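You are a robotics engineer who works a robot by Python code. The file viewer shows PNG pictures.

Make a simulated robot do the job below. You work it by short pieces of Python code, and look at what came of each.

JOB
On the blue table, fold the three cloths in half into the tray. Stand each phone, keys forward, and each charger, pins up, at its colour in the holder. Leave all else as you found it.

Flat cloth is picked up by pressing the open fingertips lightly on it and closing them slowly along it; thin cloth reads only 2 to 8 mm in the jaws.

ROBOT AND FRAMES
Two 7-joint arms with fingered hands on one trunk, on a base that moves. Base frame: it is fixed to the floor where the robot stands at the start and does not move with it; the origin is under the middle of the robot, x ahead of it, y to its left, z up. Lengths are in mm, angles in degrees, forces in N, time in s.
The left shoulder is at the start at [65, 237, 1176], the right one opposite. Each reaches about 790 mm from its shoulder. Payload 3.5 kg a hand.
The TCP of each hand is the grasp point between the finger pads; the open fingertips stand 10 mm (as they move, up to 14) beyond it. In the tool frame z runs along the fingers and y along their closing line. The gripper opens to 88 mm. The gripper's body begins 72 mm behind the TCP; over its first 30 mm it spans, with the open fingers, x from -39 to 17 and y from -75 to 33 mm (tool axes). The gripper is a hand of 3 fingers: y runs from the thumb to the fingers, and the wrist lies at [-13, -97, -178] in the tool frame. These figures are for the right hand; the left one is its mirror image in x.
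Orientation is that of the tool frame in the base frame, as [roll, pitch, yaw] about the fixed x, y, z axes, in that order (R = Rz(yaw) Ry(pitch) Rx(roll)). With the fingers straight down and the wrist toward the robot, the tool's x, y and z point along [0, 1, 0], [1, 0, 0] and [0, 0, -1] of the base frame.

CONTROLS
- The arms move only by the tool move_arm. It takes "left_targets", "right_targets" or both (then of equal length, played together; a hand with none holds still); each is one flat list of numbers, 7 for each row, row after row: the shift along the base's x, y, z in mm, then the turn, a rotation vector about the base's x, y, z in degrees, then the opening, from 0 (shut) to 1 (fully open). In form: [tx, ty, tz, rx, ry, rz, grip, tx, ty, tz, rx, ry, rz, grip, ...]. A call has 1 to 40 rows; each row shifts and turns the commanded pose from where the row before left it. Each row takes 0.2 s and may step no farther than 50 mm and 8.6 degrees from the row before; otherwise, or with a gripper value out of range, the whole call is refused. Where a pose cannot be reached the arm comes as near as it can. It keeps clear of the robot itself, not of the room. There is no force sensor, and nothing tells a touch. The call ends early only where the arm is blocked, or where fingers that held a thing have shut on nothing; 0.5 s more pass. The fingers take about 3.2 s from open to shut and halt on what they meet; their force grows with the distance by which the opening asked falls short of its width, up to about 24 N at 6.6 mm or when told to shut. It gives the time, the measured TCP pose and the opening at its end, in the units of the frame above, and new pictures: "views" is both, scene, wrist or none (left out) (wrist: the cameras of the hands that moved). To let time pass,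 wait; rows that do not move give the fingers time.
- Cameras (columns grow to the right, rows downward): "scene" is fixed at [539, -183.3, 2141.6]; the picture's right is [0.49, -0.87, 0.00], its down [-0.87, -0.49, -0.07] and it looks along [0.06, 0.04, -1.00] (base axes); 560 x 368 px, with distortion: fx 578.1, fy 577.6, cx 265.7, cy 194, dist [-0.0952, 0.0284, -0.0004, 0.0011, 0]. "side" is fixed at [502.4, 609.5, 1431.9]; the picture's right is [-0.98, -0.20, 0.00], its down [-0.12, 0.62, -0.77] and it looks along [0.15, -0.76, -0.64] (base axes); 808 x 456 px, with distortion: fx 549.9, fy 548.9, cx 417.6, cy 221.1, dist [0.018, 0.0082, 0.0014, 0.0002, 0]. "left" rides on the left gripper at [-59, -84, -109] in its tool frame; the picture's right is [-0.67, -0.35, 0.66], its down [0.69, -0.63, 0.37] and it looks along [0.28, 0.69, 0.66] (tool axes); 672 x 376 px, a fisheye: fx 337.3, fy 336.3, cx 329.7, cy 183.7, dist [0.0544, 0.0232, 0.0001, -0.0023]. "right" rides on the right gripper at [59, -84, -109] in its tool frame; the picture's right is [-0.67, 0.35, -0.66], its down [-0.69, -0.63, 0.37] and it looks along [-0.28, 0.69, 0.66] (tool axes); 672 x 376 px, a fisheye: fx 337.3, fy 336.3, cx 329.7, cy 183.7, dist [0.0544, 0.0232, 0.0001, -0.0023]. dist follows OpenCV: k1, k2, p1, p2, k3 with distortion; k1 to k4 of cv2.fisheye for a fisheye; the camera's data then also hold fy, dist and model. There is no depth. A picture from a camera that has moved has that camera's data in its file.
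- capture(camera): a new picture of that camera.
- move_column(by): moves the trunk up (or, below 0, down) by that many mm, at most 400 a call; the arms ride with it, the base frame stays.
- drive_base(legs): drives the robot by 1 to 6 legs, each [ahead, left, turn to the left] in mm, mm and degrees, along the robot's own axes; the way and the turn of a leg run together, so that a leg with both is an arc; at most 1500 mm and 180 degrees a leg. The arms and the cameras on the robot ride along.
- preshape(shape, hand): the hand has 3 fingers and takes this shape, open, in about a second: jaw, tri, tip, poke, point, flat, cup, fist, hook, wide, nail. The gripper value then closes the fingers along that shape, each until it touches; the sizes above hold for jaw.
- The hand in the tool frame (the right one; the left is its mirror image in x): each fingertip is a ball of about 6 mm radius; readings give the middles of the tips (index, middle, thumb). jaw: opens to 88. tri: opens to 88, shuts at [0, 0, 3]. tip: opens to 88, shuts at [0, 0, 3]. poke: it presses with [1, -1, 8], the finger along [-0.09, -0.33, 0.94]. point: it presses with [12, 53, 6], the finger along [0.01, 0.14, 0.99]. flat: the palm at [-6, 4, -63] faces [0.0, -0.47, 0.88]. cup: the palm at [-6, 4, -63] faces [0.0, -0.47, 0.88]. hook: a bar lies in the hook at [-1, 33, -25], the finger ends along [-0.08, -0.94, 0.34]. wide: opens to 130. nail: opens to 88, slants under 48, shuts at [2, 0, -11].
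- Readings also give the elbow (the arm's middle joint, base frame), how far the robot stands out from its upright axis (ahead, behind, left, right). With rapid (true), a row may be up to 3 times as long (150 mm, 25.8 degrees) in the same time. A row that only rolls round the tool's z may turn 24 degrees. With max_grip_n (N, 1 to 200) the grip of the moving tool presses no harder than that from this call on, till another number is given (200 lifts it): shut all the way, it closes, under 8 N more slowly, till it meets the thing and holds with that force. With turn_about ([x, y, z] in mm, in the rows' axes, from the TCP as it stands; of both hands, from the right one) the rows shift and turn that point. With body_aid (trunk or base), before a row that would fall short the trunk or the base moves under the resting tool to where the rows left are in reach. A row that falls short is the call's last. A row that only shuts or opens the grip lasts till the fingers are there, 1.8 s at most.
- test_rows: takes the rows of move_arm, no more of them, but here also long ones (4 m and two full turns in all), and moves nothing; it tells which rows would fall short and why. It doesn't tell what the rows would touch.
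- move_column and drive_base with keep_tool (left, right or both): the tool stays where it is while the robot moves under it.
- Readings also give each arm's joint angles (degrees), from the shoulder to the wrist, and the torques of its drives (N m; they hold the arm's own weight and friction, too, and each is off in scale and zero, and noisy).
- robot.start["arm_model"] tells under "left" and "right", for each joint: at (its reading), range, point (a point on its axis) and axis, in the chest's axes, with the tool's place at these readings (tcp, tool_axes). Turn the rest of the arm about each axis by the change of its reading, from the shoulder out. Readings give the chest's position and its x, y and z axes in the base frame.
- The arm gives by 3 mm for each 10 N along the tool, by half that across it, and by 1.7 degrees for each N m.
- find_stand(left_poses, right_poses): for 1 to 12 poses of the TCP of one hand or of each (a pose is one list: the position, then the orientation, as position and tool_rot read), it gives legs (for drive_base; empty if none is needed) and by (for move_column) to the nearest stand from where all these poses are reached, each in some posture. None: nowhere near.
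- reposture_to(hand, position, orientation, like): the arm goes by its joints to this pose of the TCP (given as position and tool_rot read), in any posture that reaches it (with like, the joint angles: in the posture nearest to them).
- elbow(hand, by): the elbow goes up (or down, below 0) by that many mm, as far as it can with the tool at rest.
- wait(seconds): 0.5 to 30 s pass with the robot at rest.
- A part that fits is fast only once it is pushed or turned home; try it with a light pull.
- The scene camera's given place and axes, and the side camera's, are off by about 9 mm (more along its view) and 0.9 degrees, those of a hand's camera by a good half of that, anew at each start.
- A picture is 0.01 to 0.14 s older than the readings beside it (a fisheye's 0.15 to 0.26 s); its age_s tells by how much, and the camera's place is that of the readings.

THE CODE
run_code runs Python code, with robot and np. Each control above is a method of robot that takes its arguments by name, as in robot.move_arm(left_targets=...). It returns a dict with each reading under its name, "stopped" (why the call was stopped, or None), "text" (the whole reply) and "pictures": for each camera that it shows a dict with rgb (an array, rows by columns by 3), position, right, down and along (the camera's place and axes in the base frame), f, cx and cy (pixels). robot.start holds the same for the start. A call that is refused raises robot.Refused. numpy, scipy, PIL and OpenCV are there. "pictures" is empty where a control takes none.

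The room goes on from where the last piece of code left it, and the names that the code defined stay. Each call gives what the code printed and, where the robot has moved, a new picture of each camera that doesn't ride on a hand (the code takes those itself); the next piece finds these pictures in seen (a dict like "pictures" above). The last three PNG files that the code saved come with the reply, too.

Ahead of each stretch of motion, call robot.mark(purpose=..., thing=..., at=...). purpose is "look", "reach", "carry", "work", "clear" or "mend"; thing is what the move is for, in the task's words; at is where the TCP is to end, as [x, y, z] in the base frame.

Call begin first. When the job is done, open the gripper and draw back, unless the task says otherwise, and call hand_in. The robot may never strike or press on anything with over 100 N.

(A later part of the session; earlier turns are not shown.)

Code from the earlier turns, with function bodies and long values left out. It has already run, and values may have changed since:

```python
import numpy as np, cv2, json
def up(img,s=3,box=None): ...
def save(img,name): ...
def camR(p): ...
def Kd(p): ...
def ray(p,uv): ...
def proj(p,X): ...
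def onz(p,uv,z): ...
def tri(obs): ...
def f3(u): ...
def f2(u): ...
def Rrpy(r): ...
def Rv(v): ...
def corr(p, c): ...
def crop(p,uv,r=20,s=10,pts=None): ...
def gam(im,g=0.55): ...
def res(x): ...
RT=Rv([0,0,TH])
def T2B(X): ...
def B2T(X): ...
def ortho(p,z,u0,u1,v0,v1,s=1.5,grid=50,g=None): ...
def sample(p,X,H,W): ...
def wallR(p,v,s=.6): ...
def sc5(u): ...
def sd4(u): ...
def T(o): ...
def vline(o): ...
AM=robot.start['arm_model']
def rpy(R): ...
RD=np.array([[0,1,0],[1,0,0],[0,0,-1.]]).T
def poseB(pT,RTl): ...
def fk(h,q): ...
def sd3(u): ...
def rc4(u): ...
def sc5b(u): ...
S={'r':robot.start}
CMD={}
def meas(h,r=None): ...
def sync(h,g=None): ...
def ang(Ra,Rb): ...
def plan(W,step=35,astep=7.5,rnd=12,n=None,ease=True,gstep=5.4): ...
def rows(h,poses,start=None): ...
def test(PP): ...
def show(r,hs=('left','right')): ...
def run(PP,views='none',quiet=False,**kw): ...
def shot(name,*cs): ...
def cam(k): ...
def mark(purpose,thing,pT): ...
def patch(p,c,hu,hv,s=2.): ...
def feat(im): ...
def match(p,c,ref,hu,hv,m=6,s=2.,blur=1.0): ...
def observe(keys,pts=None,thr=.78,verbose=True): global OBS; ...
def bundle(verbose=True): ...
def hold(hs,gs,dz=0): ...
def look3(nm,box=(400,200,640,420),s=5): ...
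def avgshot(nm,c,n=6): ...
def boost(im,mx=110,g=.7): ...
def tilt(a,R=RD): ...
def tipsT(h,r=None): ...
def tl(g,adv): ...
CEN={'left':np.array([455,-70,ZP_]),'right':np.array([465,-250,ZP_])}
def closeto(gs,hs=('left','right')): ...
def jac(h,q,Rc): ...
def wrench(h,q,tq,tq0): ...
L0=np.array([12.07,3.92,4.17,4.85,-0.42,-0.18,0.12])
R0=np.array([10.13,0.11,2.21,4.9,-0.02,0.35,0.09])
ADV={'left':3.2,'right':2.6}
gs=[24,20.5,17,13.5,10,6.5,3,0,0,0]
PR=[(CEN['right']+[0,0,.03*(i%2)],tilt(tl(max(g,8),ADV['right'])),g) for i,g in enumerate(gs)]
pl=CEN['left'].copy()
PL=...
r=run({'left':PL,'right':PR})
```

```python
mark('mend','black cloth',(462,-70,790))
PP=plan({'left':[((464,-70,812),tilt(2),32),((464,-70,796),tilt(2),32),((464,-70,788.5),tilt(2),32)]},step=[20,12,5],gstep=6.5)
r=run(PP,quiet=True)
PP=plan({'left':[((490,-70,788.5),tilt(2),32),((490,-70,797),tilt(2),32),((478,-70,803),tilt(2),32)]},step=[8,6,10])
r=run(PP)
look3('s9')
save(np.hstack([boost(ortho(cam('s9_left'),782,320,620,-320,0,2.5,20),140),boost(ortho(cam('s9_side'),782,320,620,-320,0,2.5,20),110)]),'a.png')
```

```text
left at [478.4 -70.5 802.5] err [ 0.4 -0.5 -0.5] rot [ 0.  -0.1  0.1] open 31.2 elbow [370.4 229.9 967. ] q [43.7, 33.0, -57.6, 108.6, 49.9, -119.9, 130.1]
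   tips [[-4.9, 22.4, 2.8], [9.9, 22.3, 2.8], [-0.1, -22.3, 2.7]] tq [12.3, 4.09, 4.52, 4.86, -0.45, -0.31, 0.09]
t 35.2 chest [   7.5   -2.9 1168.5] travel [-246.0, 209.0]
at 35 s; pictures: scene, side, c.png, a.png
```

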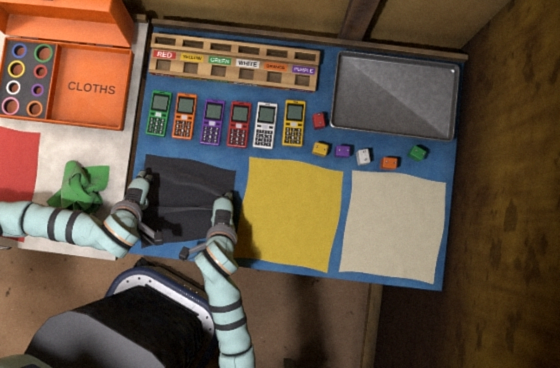

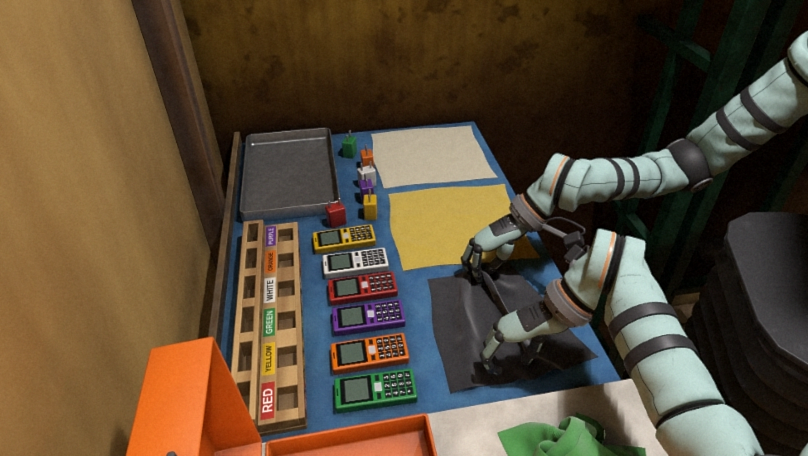

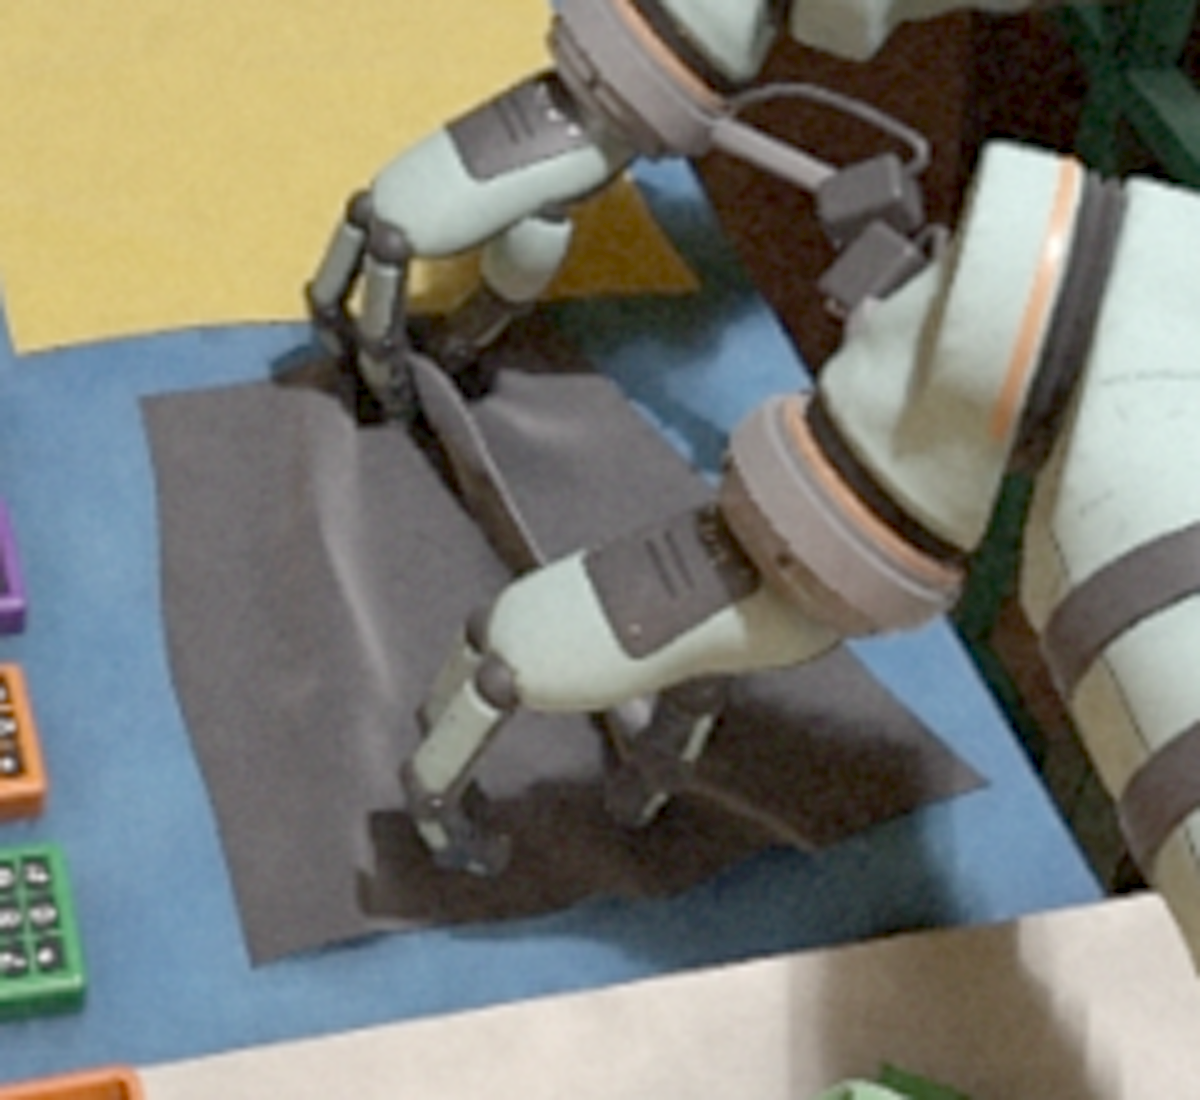

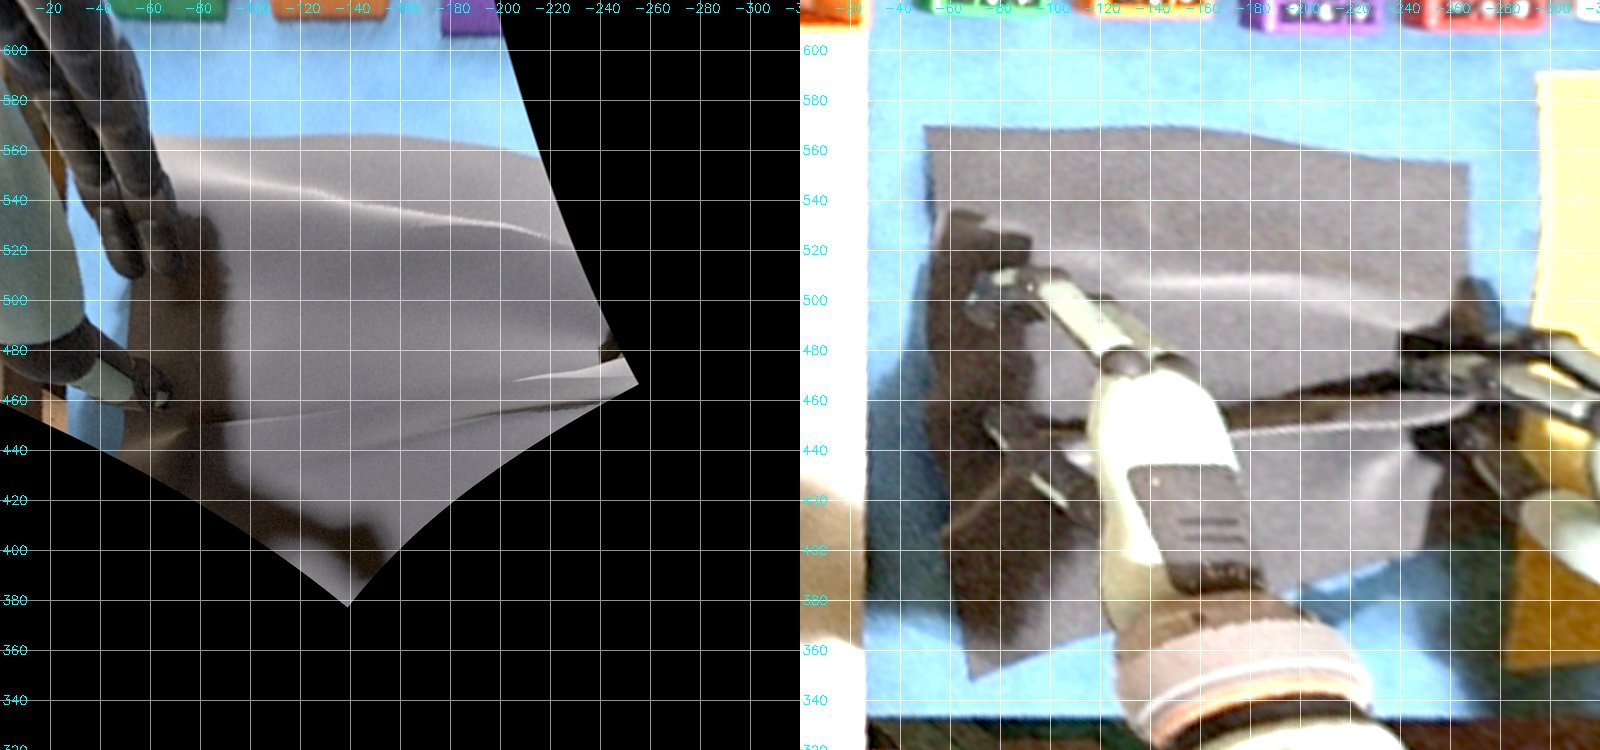

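```python
TQ0={'left':L0,'right':R0}
def balance(h,g,bias):
    t=np.array(S['r'][h+'_fingertips']);d=max(t[0,2],t[1,2])-t[2,2]   # thumb shorter by d
    return min(9,max(-1,np.degrees(np.arcsin(np.clip((d+bias)/(g+12),-.2,.2)))))
def gather(hs,seq,bias=0.5):
    B={h:bias for h in hs}
    for gs in seq:
        PP={h:[(CEN[h]+[0,0,.03*(i%2)],tilt(balance(h,max(g,8),B[h]),BASE[h]),g) for i,g in enumerate(gs)] for h in hs}
        r=run(PP,quiet=True)
        if r['stopped']:
            for h in hs: sync(h,r[h+'_opening'])
        for h in hs:
            F=wrench(h,r[h+'_joint angles'],r[h+'_joint torques'],TQ0[h])[0];b=np.clip(F[0]/max(F[2],4),-1,1)
            B[h]=float(np.clip(B[h]+.6*b,-.5,2.))
            print(h,gs[-1],'open',r[h+'_opening'],'du,z',(meas(h)[0]-CEN[h]).round(1),'F',F[:3],'tips u,z',tipsT(h)[:,[0,2]].round(1).tolist(),'bias',round(B[h],1))
BASE={'left':RD,'right':RD}
CEN['left']=np.array([454,-72,786.8])
PP=plan({'left':[((456,-72,806),tilt(1),42),((454,-72,797),tilt(1),42),(CEN['left'],tilt(1),42)]},step=[14,8,4])
r=run(PP);print(tipsT('left'))
mark('work','black cloth',CEN['left'])
gather(['left'],[[38.5,35],[31.5,28],[24.5,21]])
look3('s10')
```

```text
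left at [454.1 -72.3 790.7] err [ 0.1 -0.3  3.9] rot [-0.1 -0.1  0.1] open 41.4 elbow [357.5 227.7 954. ] q [41.1, 31.0, -58.4, 109.6, 48.8, -122.1, 132.1]
   tips [[-4.8, 27.1, 4.5], [9.5, 27.4, 3.2], [0.4, -27.0, 1.8]] tq [7.4, 2.93, 1.12, 2.64, 1.02, 0.69, 0.02]
t 37.3 chest [   6.4   -2.3 1168.7] travel [-246.0, 209.0]
[[481.3 -77.1 786.7]
 [481.5 -62.8 788. ]
 [427.1 -72.  788.4]]
left 35 open 23.2 du,z [ 0.3 -0.4  0.8] F [1.57, -2.68, 4.52] tips u,z [[463.3, 788.1], [470.5, 788.1], [449.7, 789.7]] bias 0.7
left 28 open 24.6 du,z [ 1.9 -0.2  3. ] F [7.13, -0.67, 10.52] tips u,z [[476.5, 787.6], [476.7, 788.4], [445.1, 789.0]] bias 1.1
left 21 open 15.8 du,z [ 0.1 -0.3  1.2] F [-0.03, -2.32, 3.64] tips u,z [[464.6, 787.8], [465.9, 787.5], [450.9, 788.9]] bias 1.1
at 40 s; pictures: scene, side, a.png, c.png
```

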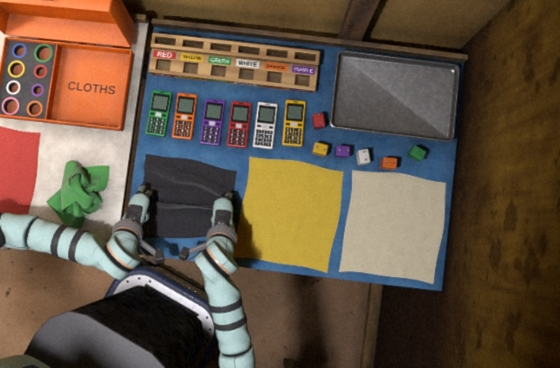

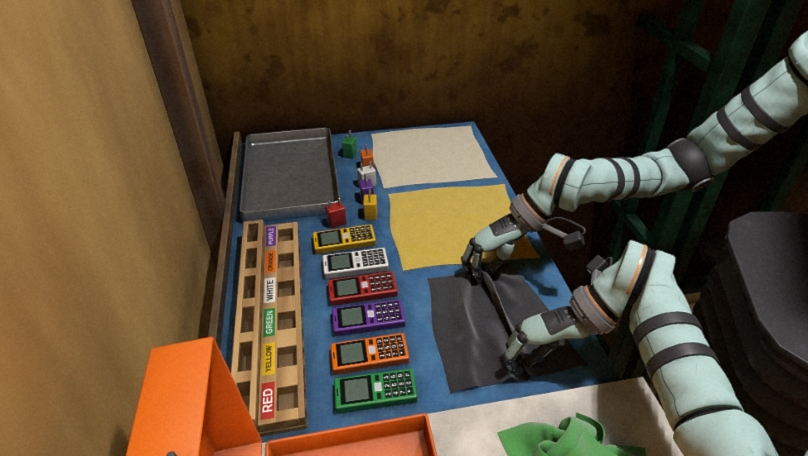

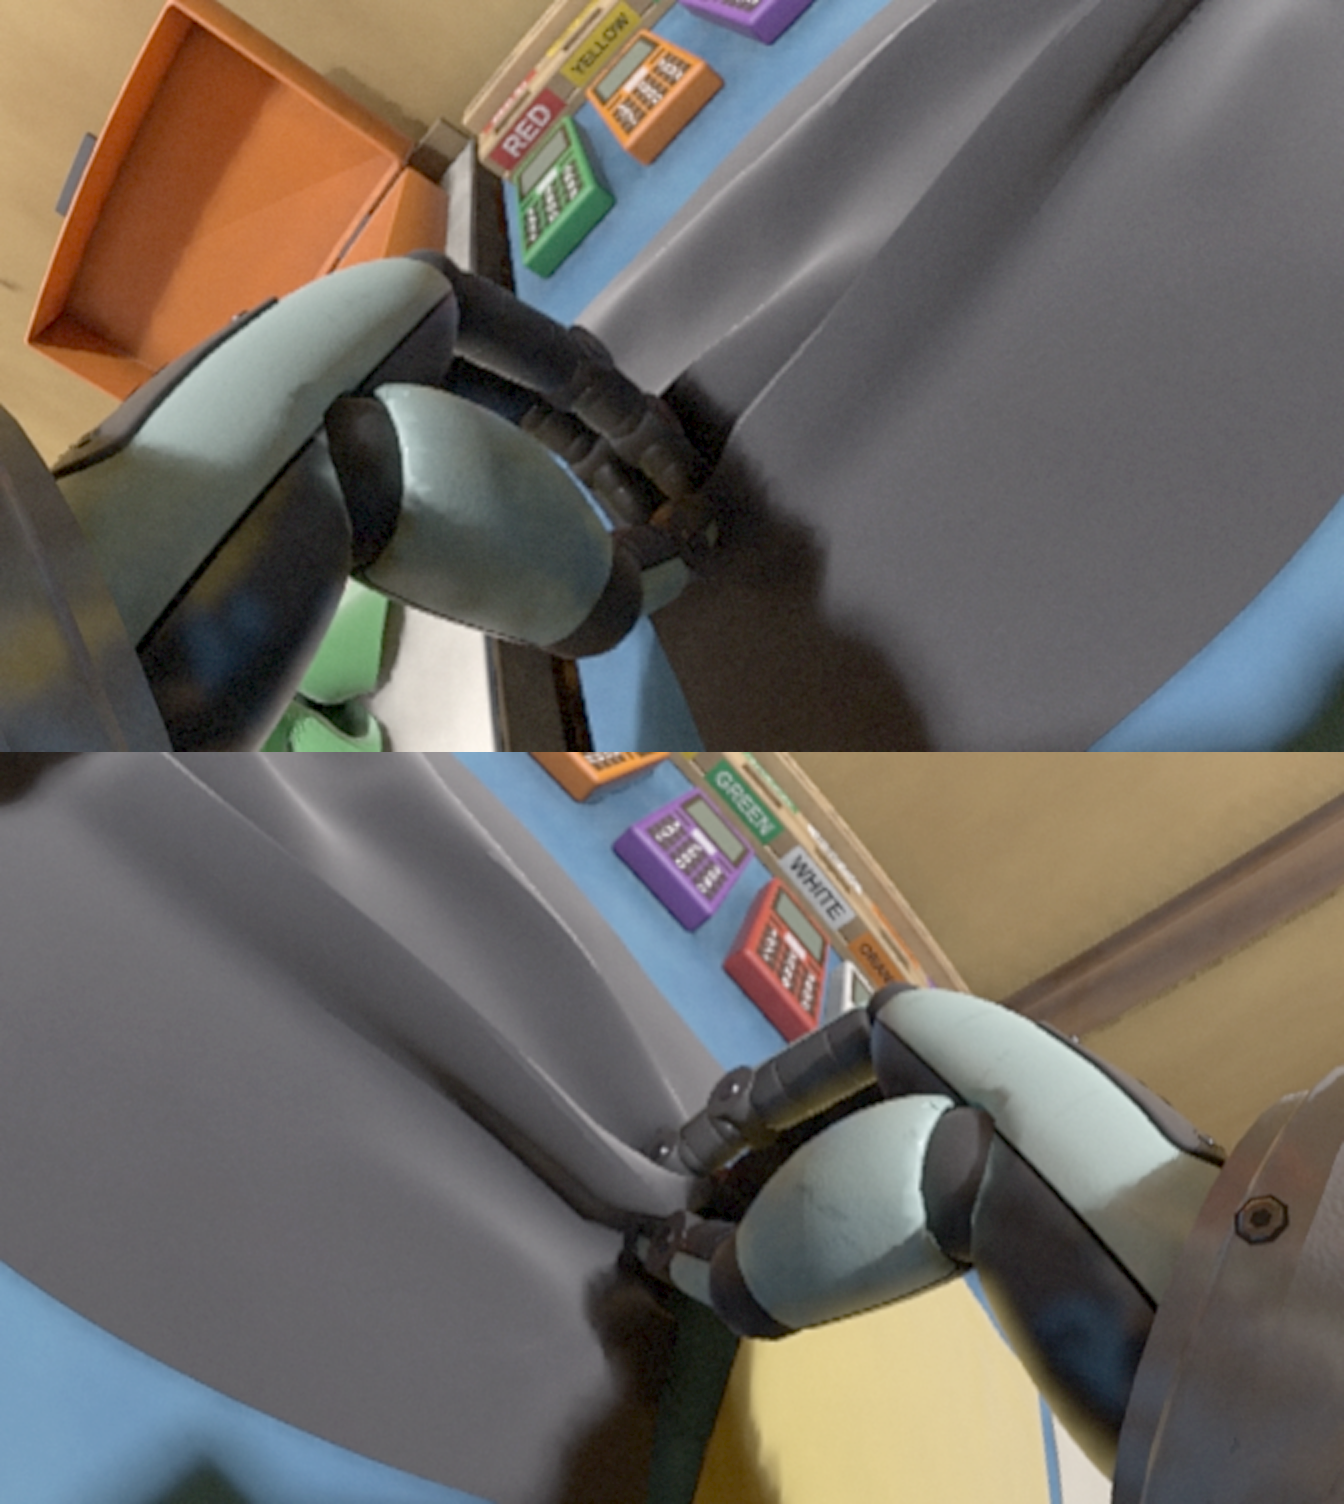

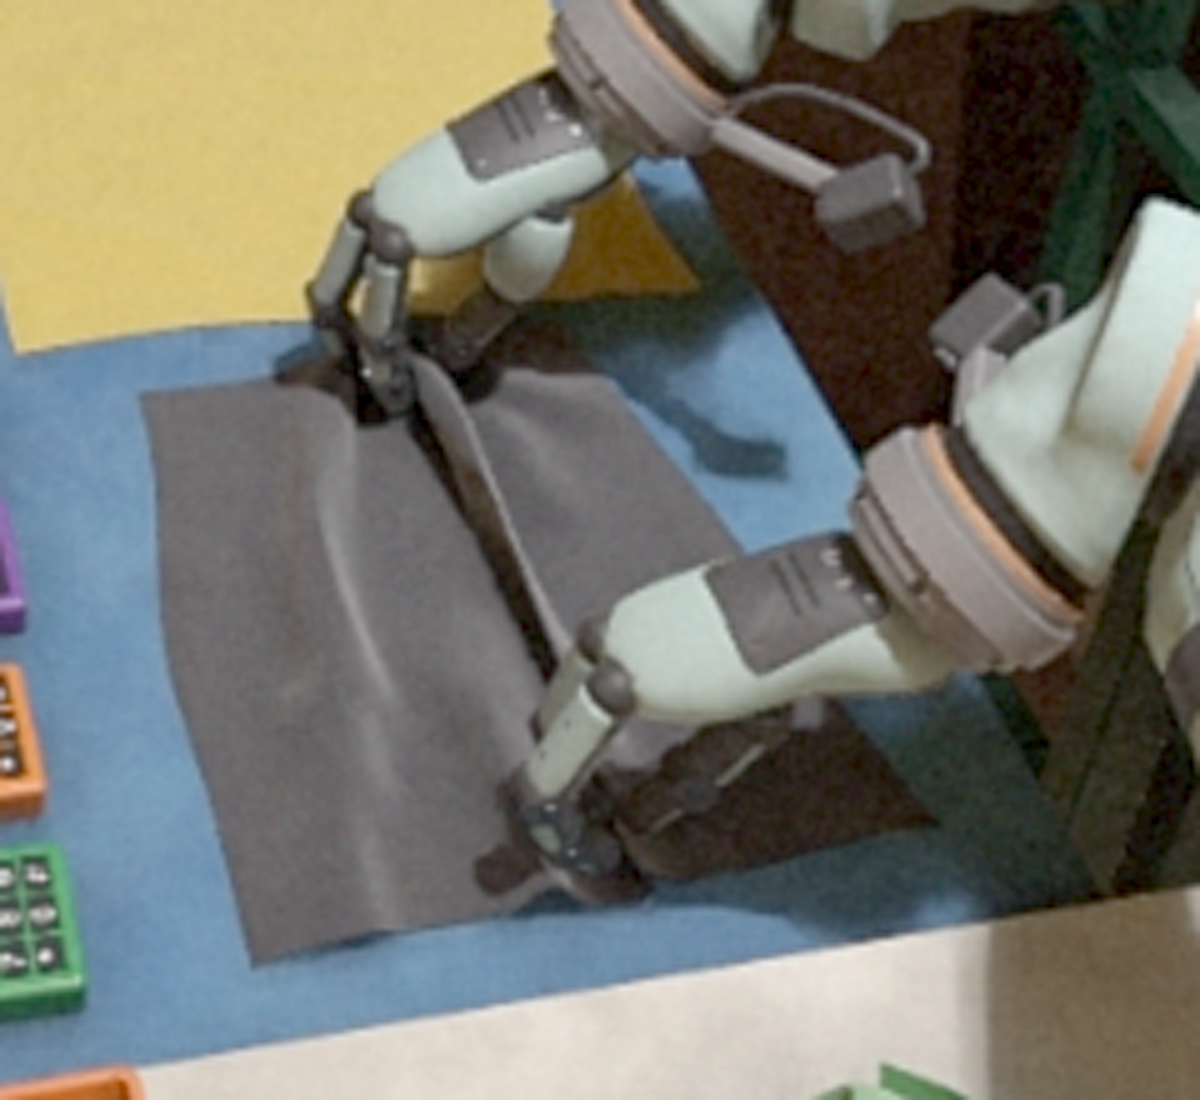

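```python
show(S['r'],['left'])
b=avgshot('s10','side',3);c=avgshot('s10','left',4)
save(boost(up(b,10,(470,320,600,400)),70),'b.png');save(boost(up(c,7,(270,160,440,320)),60),'c.png')
```

```text
left at [454.1 -72.3 788. ] err [ 0.1 -0.3  1.2] rot [-0.2 -0.3  0.2] open 15.8 elbow [353.1 227.4 950. ] q [40.4, 30.5, -63.2, 110.1, 39.3, -123.0, 136.0]
   tips [[-5.0, 10.4, 1.9], [9.2, 11.6, 2.4], [-1.2, -3.0, -1.4]] tq [9.64, 5.02, 3.5, 3.8, -0.03, -0.16, 0.04]
t 40.2 chest [   6.1   -2.7 1169.2] travel [-246.0, 209.0]
at 40 s; pictures: b.png, c.png
```

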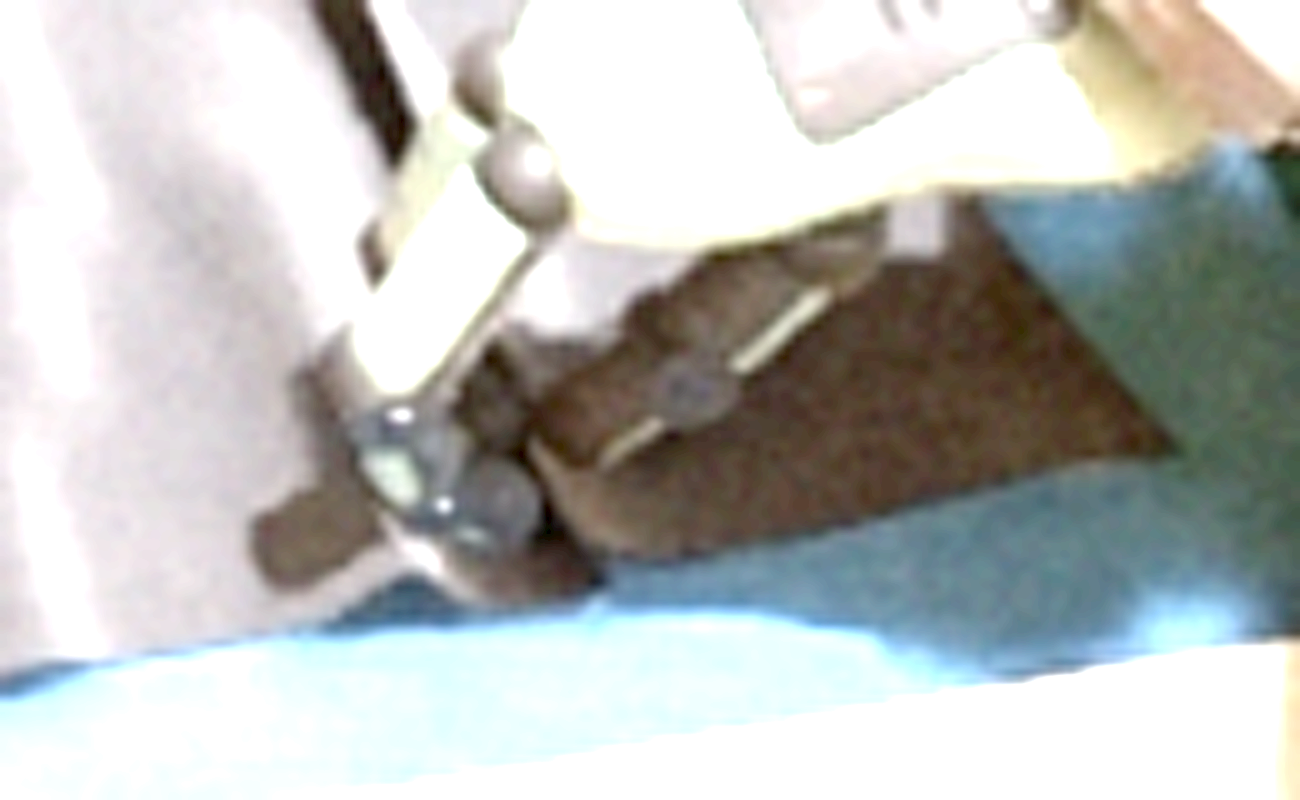

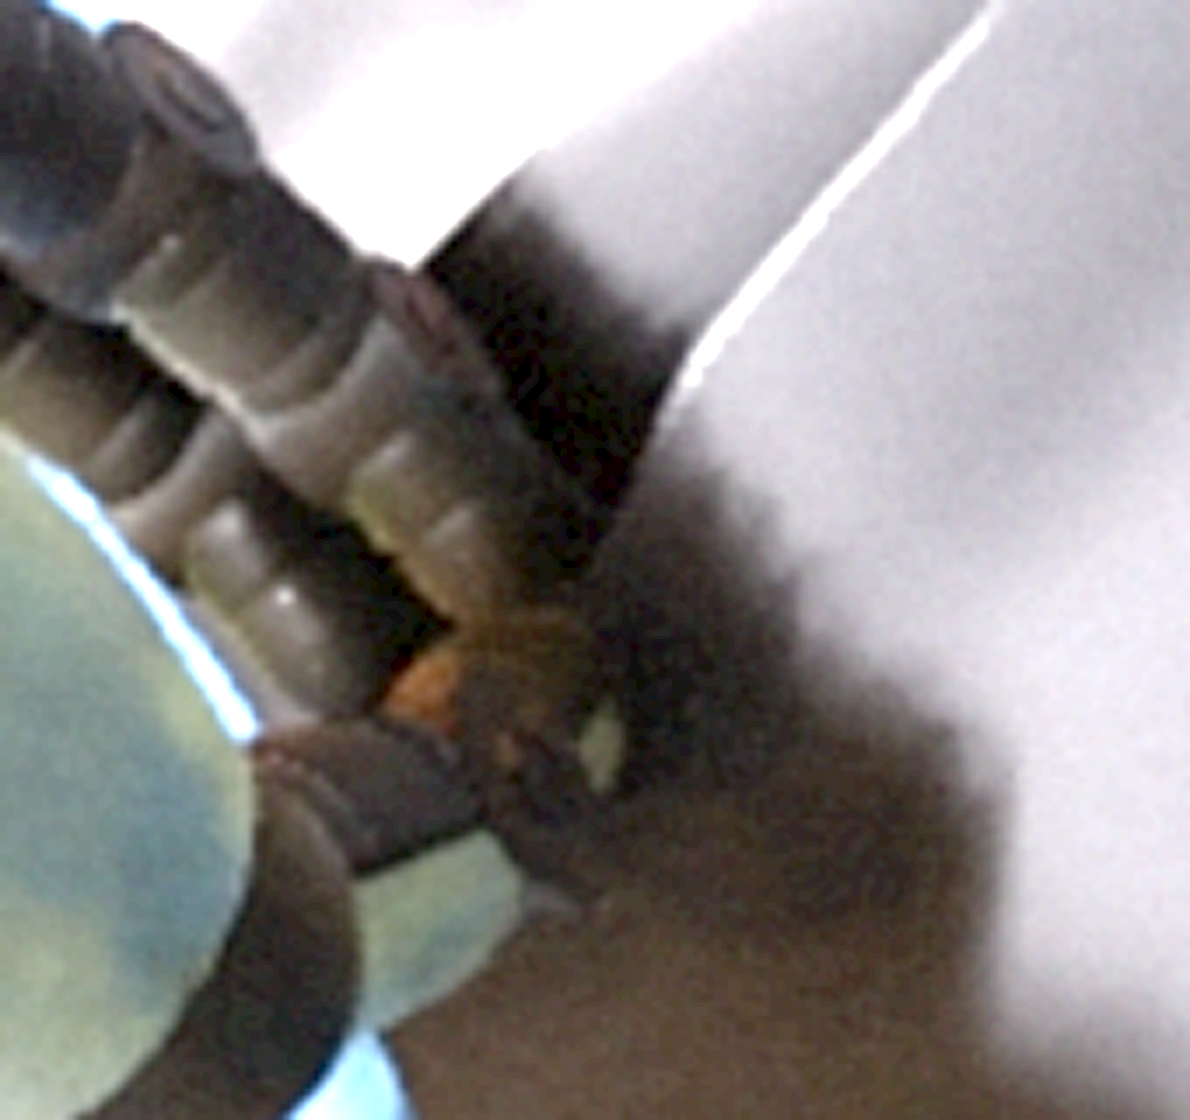

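```python
p=CEN['left']+[0,0,-1.5];R=CMD['left'][1]
r=run({'left':[(p,R,17),(p+[0,0,.03],R,12),(p,R,7),(p+[0,0,.03],R,2),(p,R,0),(p,R,0)]})
if r['stopped']: sync('left',0)
print(tipsT('left'))
b=avgshot('s11','side',3);c=avgshot('s11','left',3)
save(boost(up(b,10,(470,320,600,400)),70),'b.png');save(boost(up(c,7,(270,160,440,320)),60),'c.png')
```

```text
left at [454.1 -72.9 788.7] err [ 0.1 -0.9  3.4] rot [-0.2 -0.6  0.2] open 5.6 elbow [353.1 227.4 950. ] q [40.4, 30.4, -63.3, 110.0, 39.0, -123.0, 136.0]
   tips [[-2.7, 9.0, 3.7], [9.3, 5.7, 1.3], [1.0, 1.1, -0.7]] tq [7.34, 2.5, 2.02, 3.52, 1.22, 1.5, 0.15]
t 42.1 chest [   5.5   -2.9 1169.4] travel [-246.0, 209.0]
[[463.6 -75.6 786.6]
 [459.9 -63.6 788.3]
 [455.1 -71.9 789.6]]
at 42 s; pictures: scene, side, b.png, c.png
```

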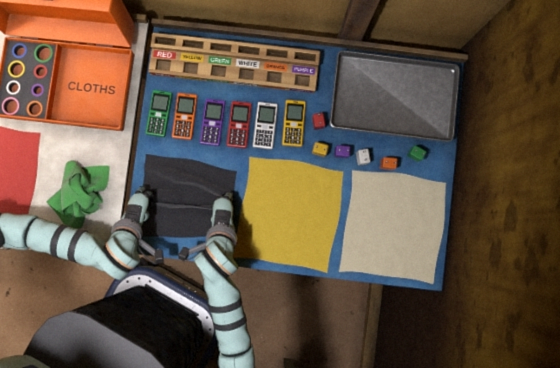

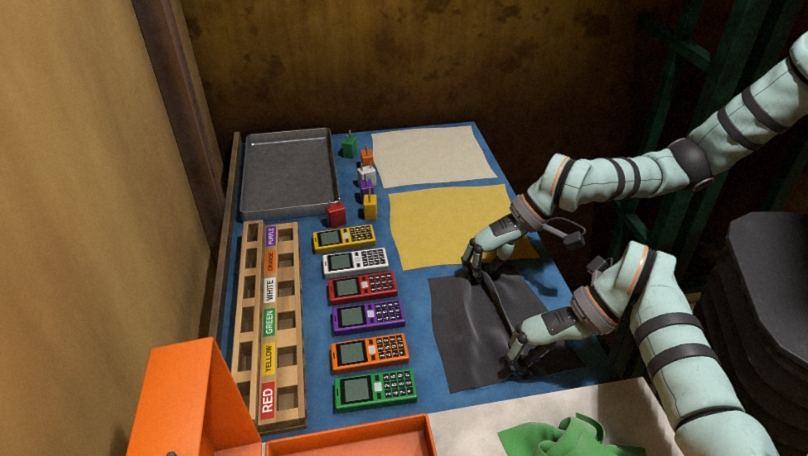

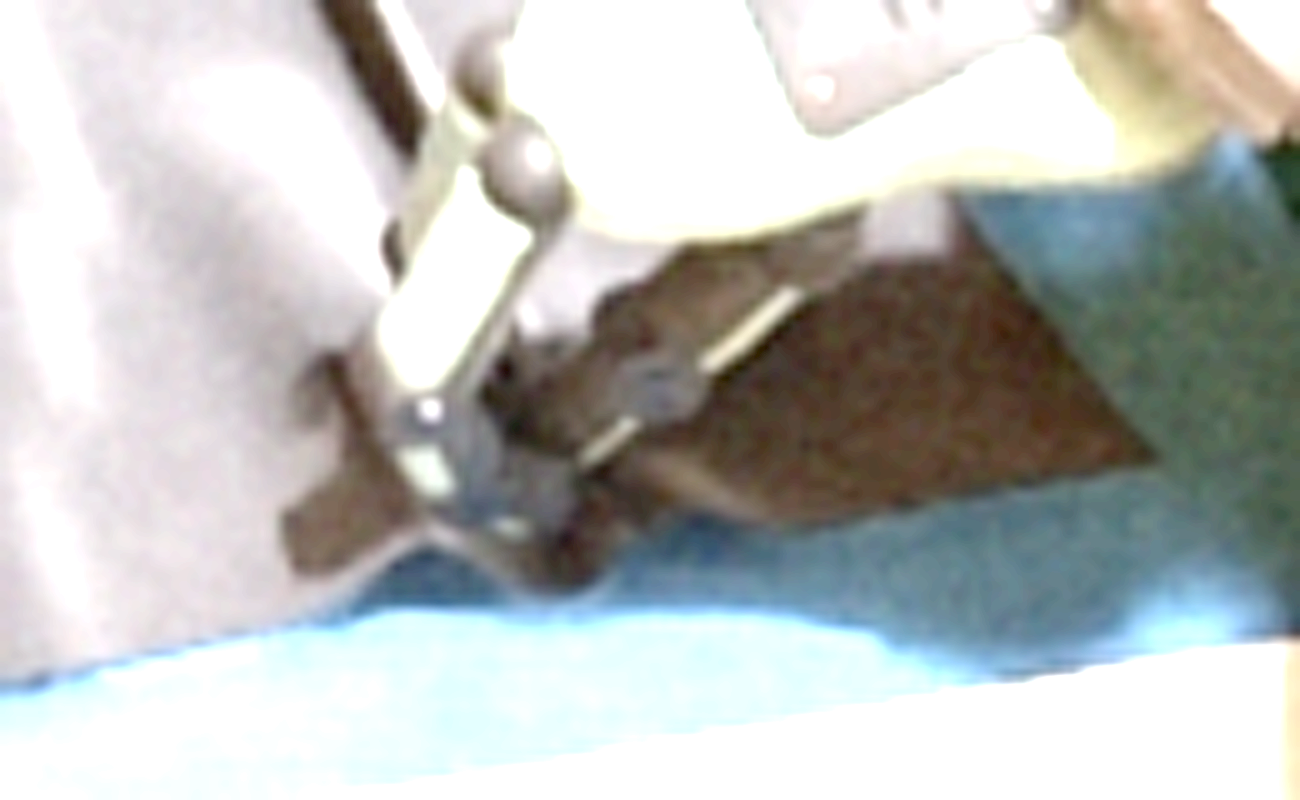

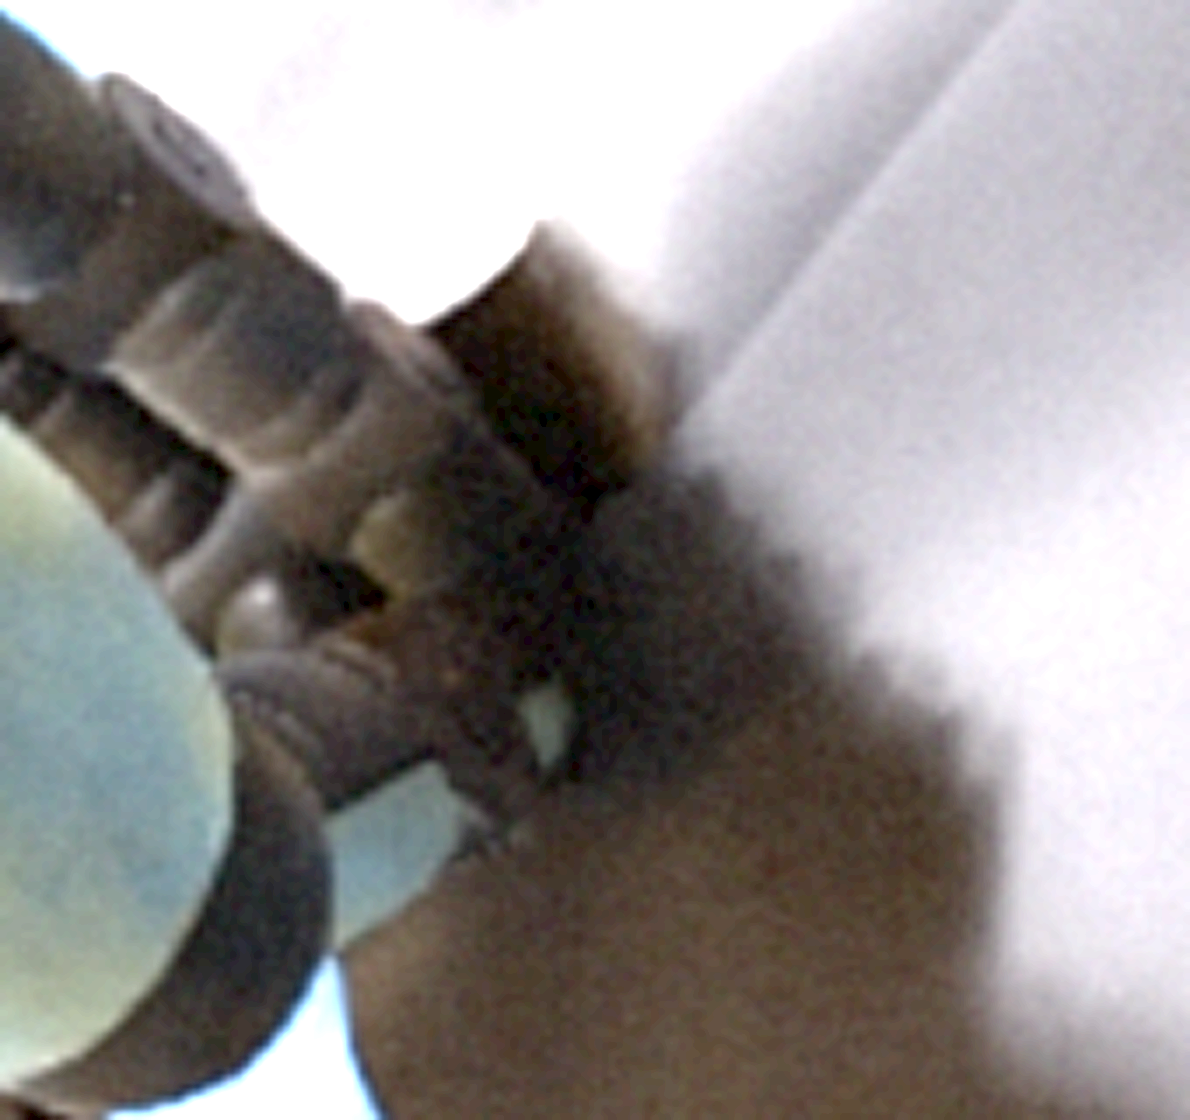

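```python
mark('work','black cloth',(465,-250,815))
pl=CMD['left'][0].copy();pr=CMD['right'][0].copy()
PP={h:[(np.r_[CMD[h][0][:2],z],CMD[h][1],0) for z in [793,801,809,815]] for h in ['left','right']}
r=run(PP)
if r['stopped']: sync('left',0);sync('right',0)
look3('s12')
```

```text
left at [454.3 -72.3 814.7] err [ 0.3 -0.3 -0.3] rot [-0.1 -0.2  0.2] open 1.6 elbow [353.6 226.  950. ] q [40.4, 30.3, -59.7, 114.0, 43.9, -129.5, 136.4]
   tips [[-5.7, 5.8, 2.6], [8.9, 6.8, 3.1], [1.5, 1.9, -1.0]] tq [11.14, 3.44, 4.0, 4.59, -0.45, -0.23, 0.11]
right at [ 464.9 -250.3  814.5] err [-0.1 -0.3 -0.5] rot [ 0.1 -0.1 -0.1] open 2.8 elbow [  76.2 -338.6  906. ] q [30.8, 14.2, -28.7, 98.3, 34.0, -80.1, 41.9]
   tips [[6.8, 5.3, 3.1], [-9.6, 6.7, 2.1], [-0.6, 0.2, -0.5]] tq [8.93, -0.28, 2.45, 4.99, -0.08, 0.38, 0.1]
t 43.6 chest [   7.7   -3.2 1169. ] travel [-246.0, 209.0]
at 44 s; pictures: scene, side, a.png, c.png
```

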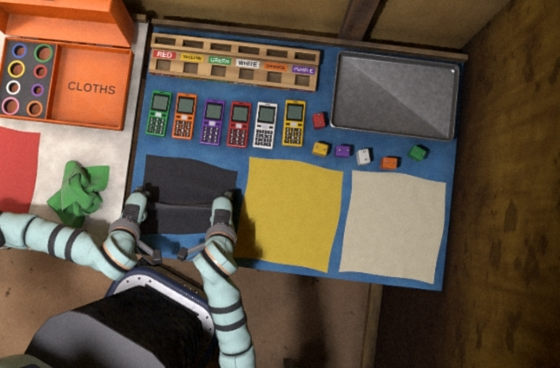

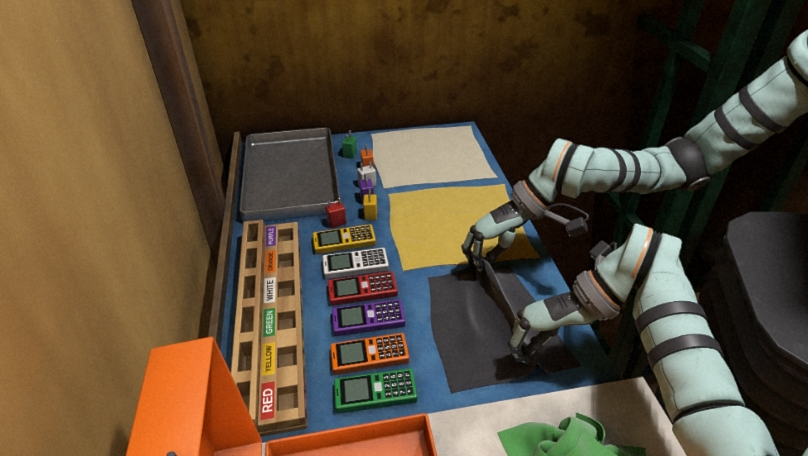

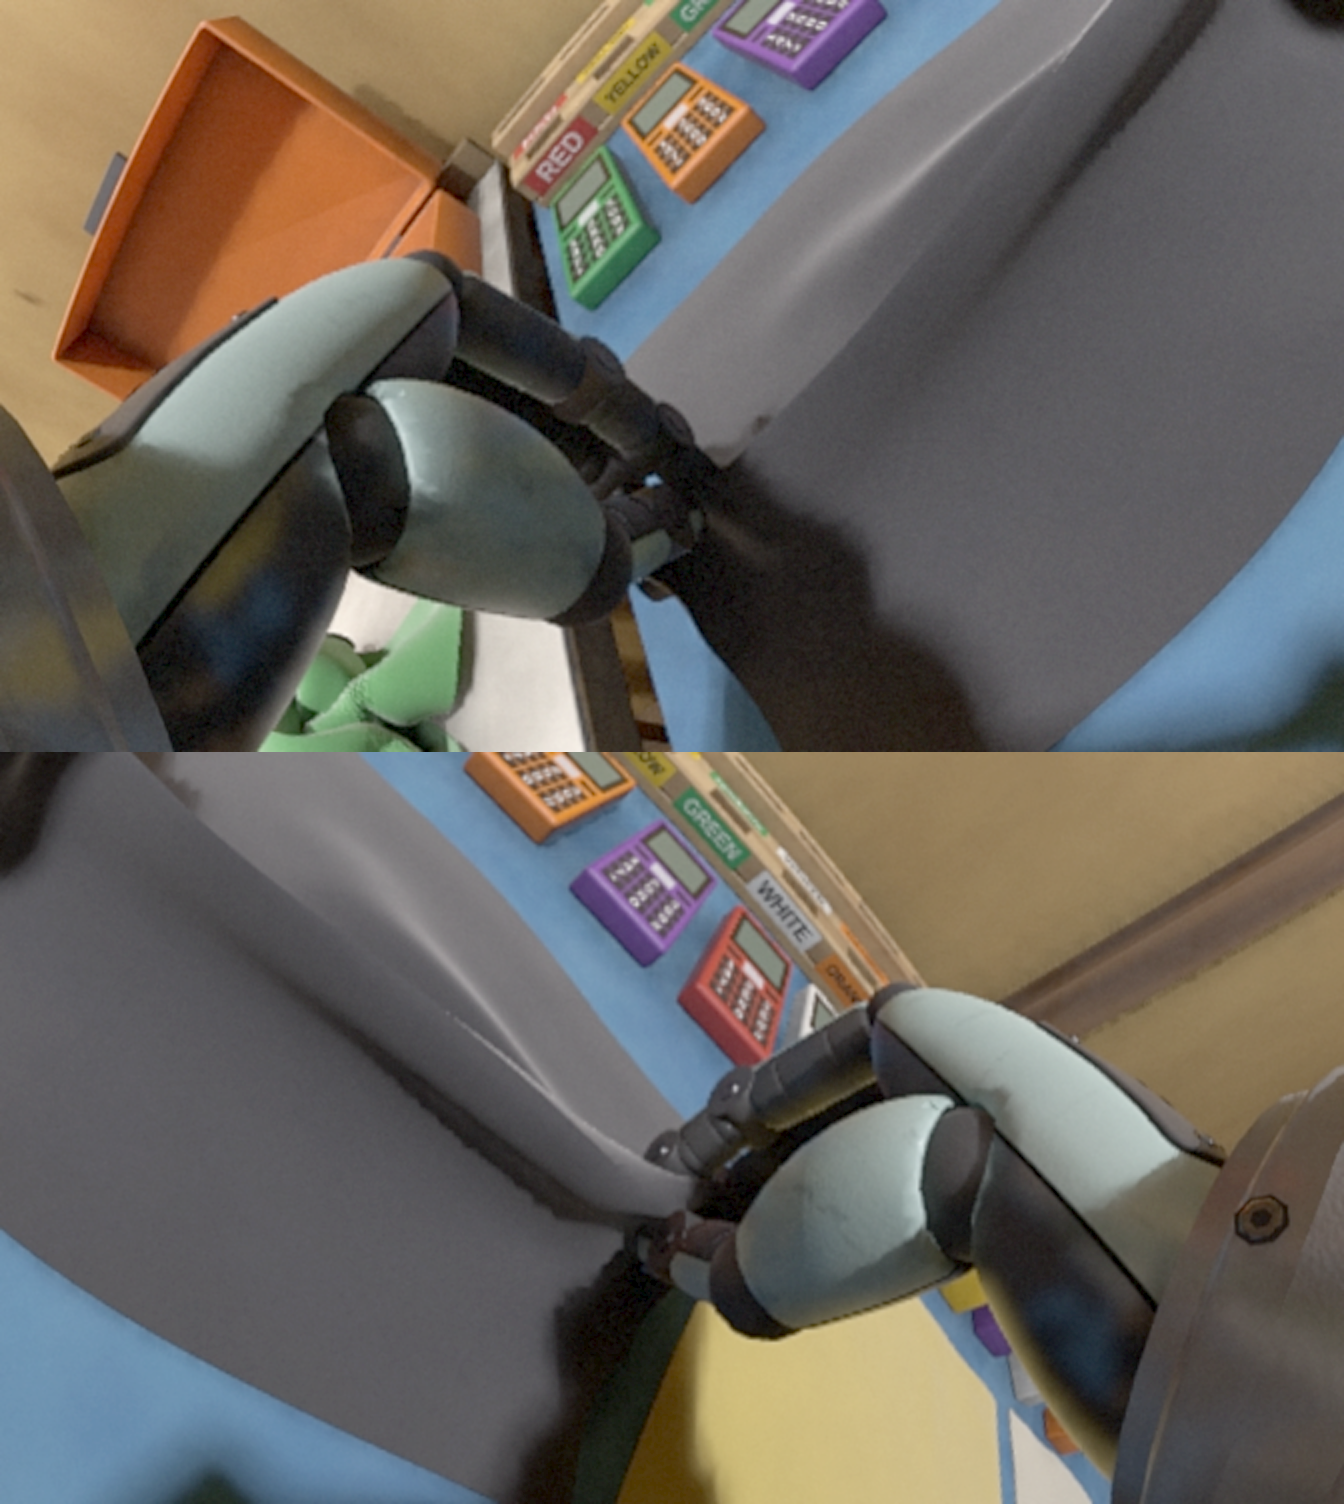

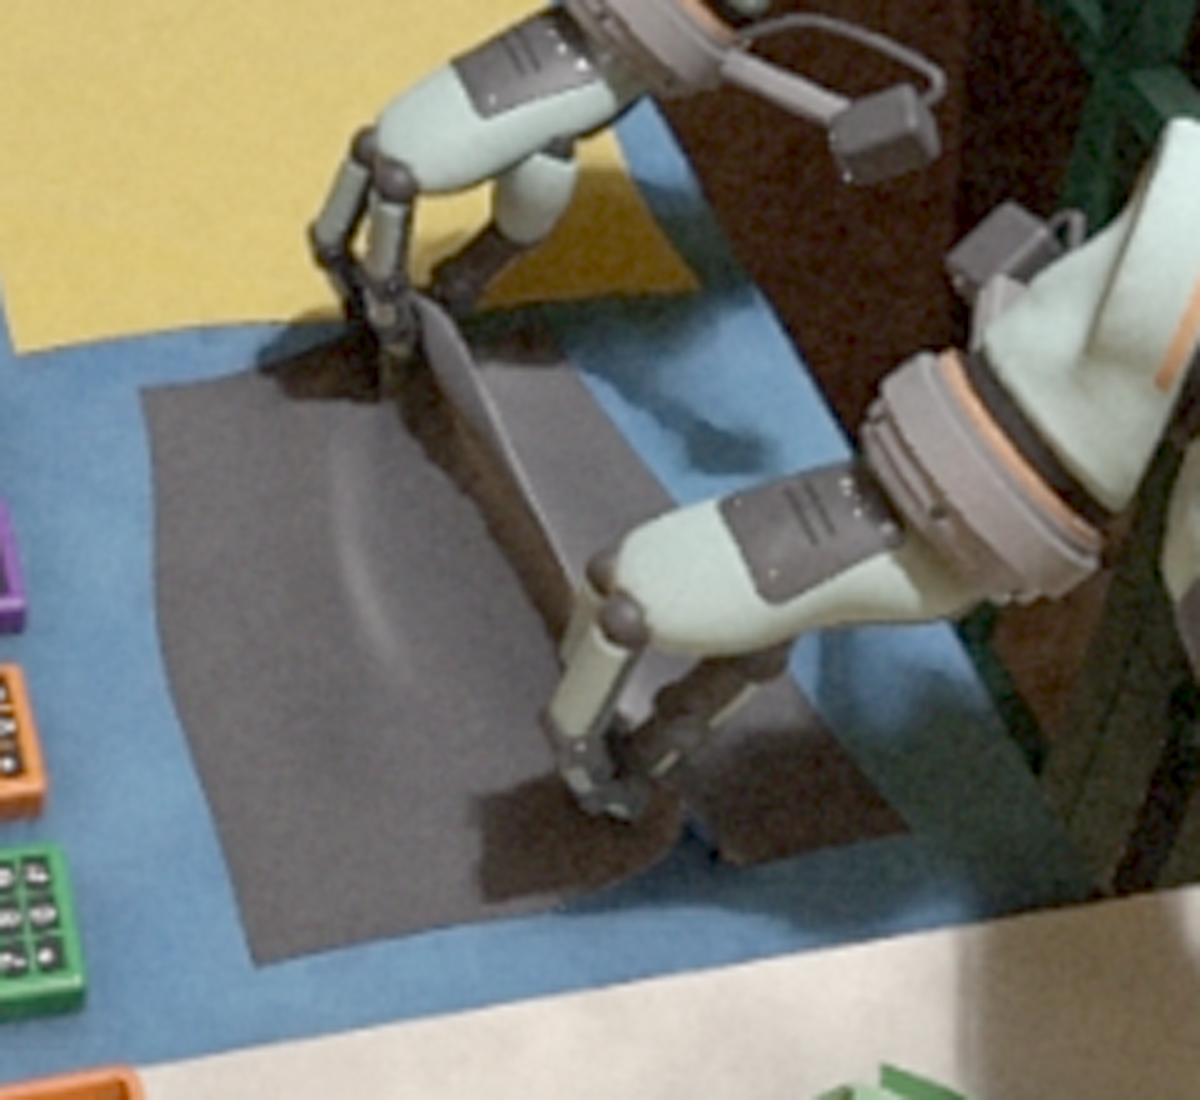

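```python
b=avgshot('s12','side',4);c=avgshot('s12','left',4);avgshot('s12','scene',3)
save(boost(up(b,10,(470,320,600,400)),70),'b.png');save(boost(up(c,7,(270,180,440,340)),50),'c.png')
save(np.hstack([boost(ortho(cam('s12_scene'),782,320,620,-320,0,2.5,20),140),boost(ortho(cam('s12_side'),782,320,620,-320,0,2.5,20),110)]),'a.png')
```

```text
at 47 s; pictures: b.png, c.png, a.png
```

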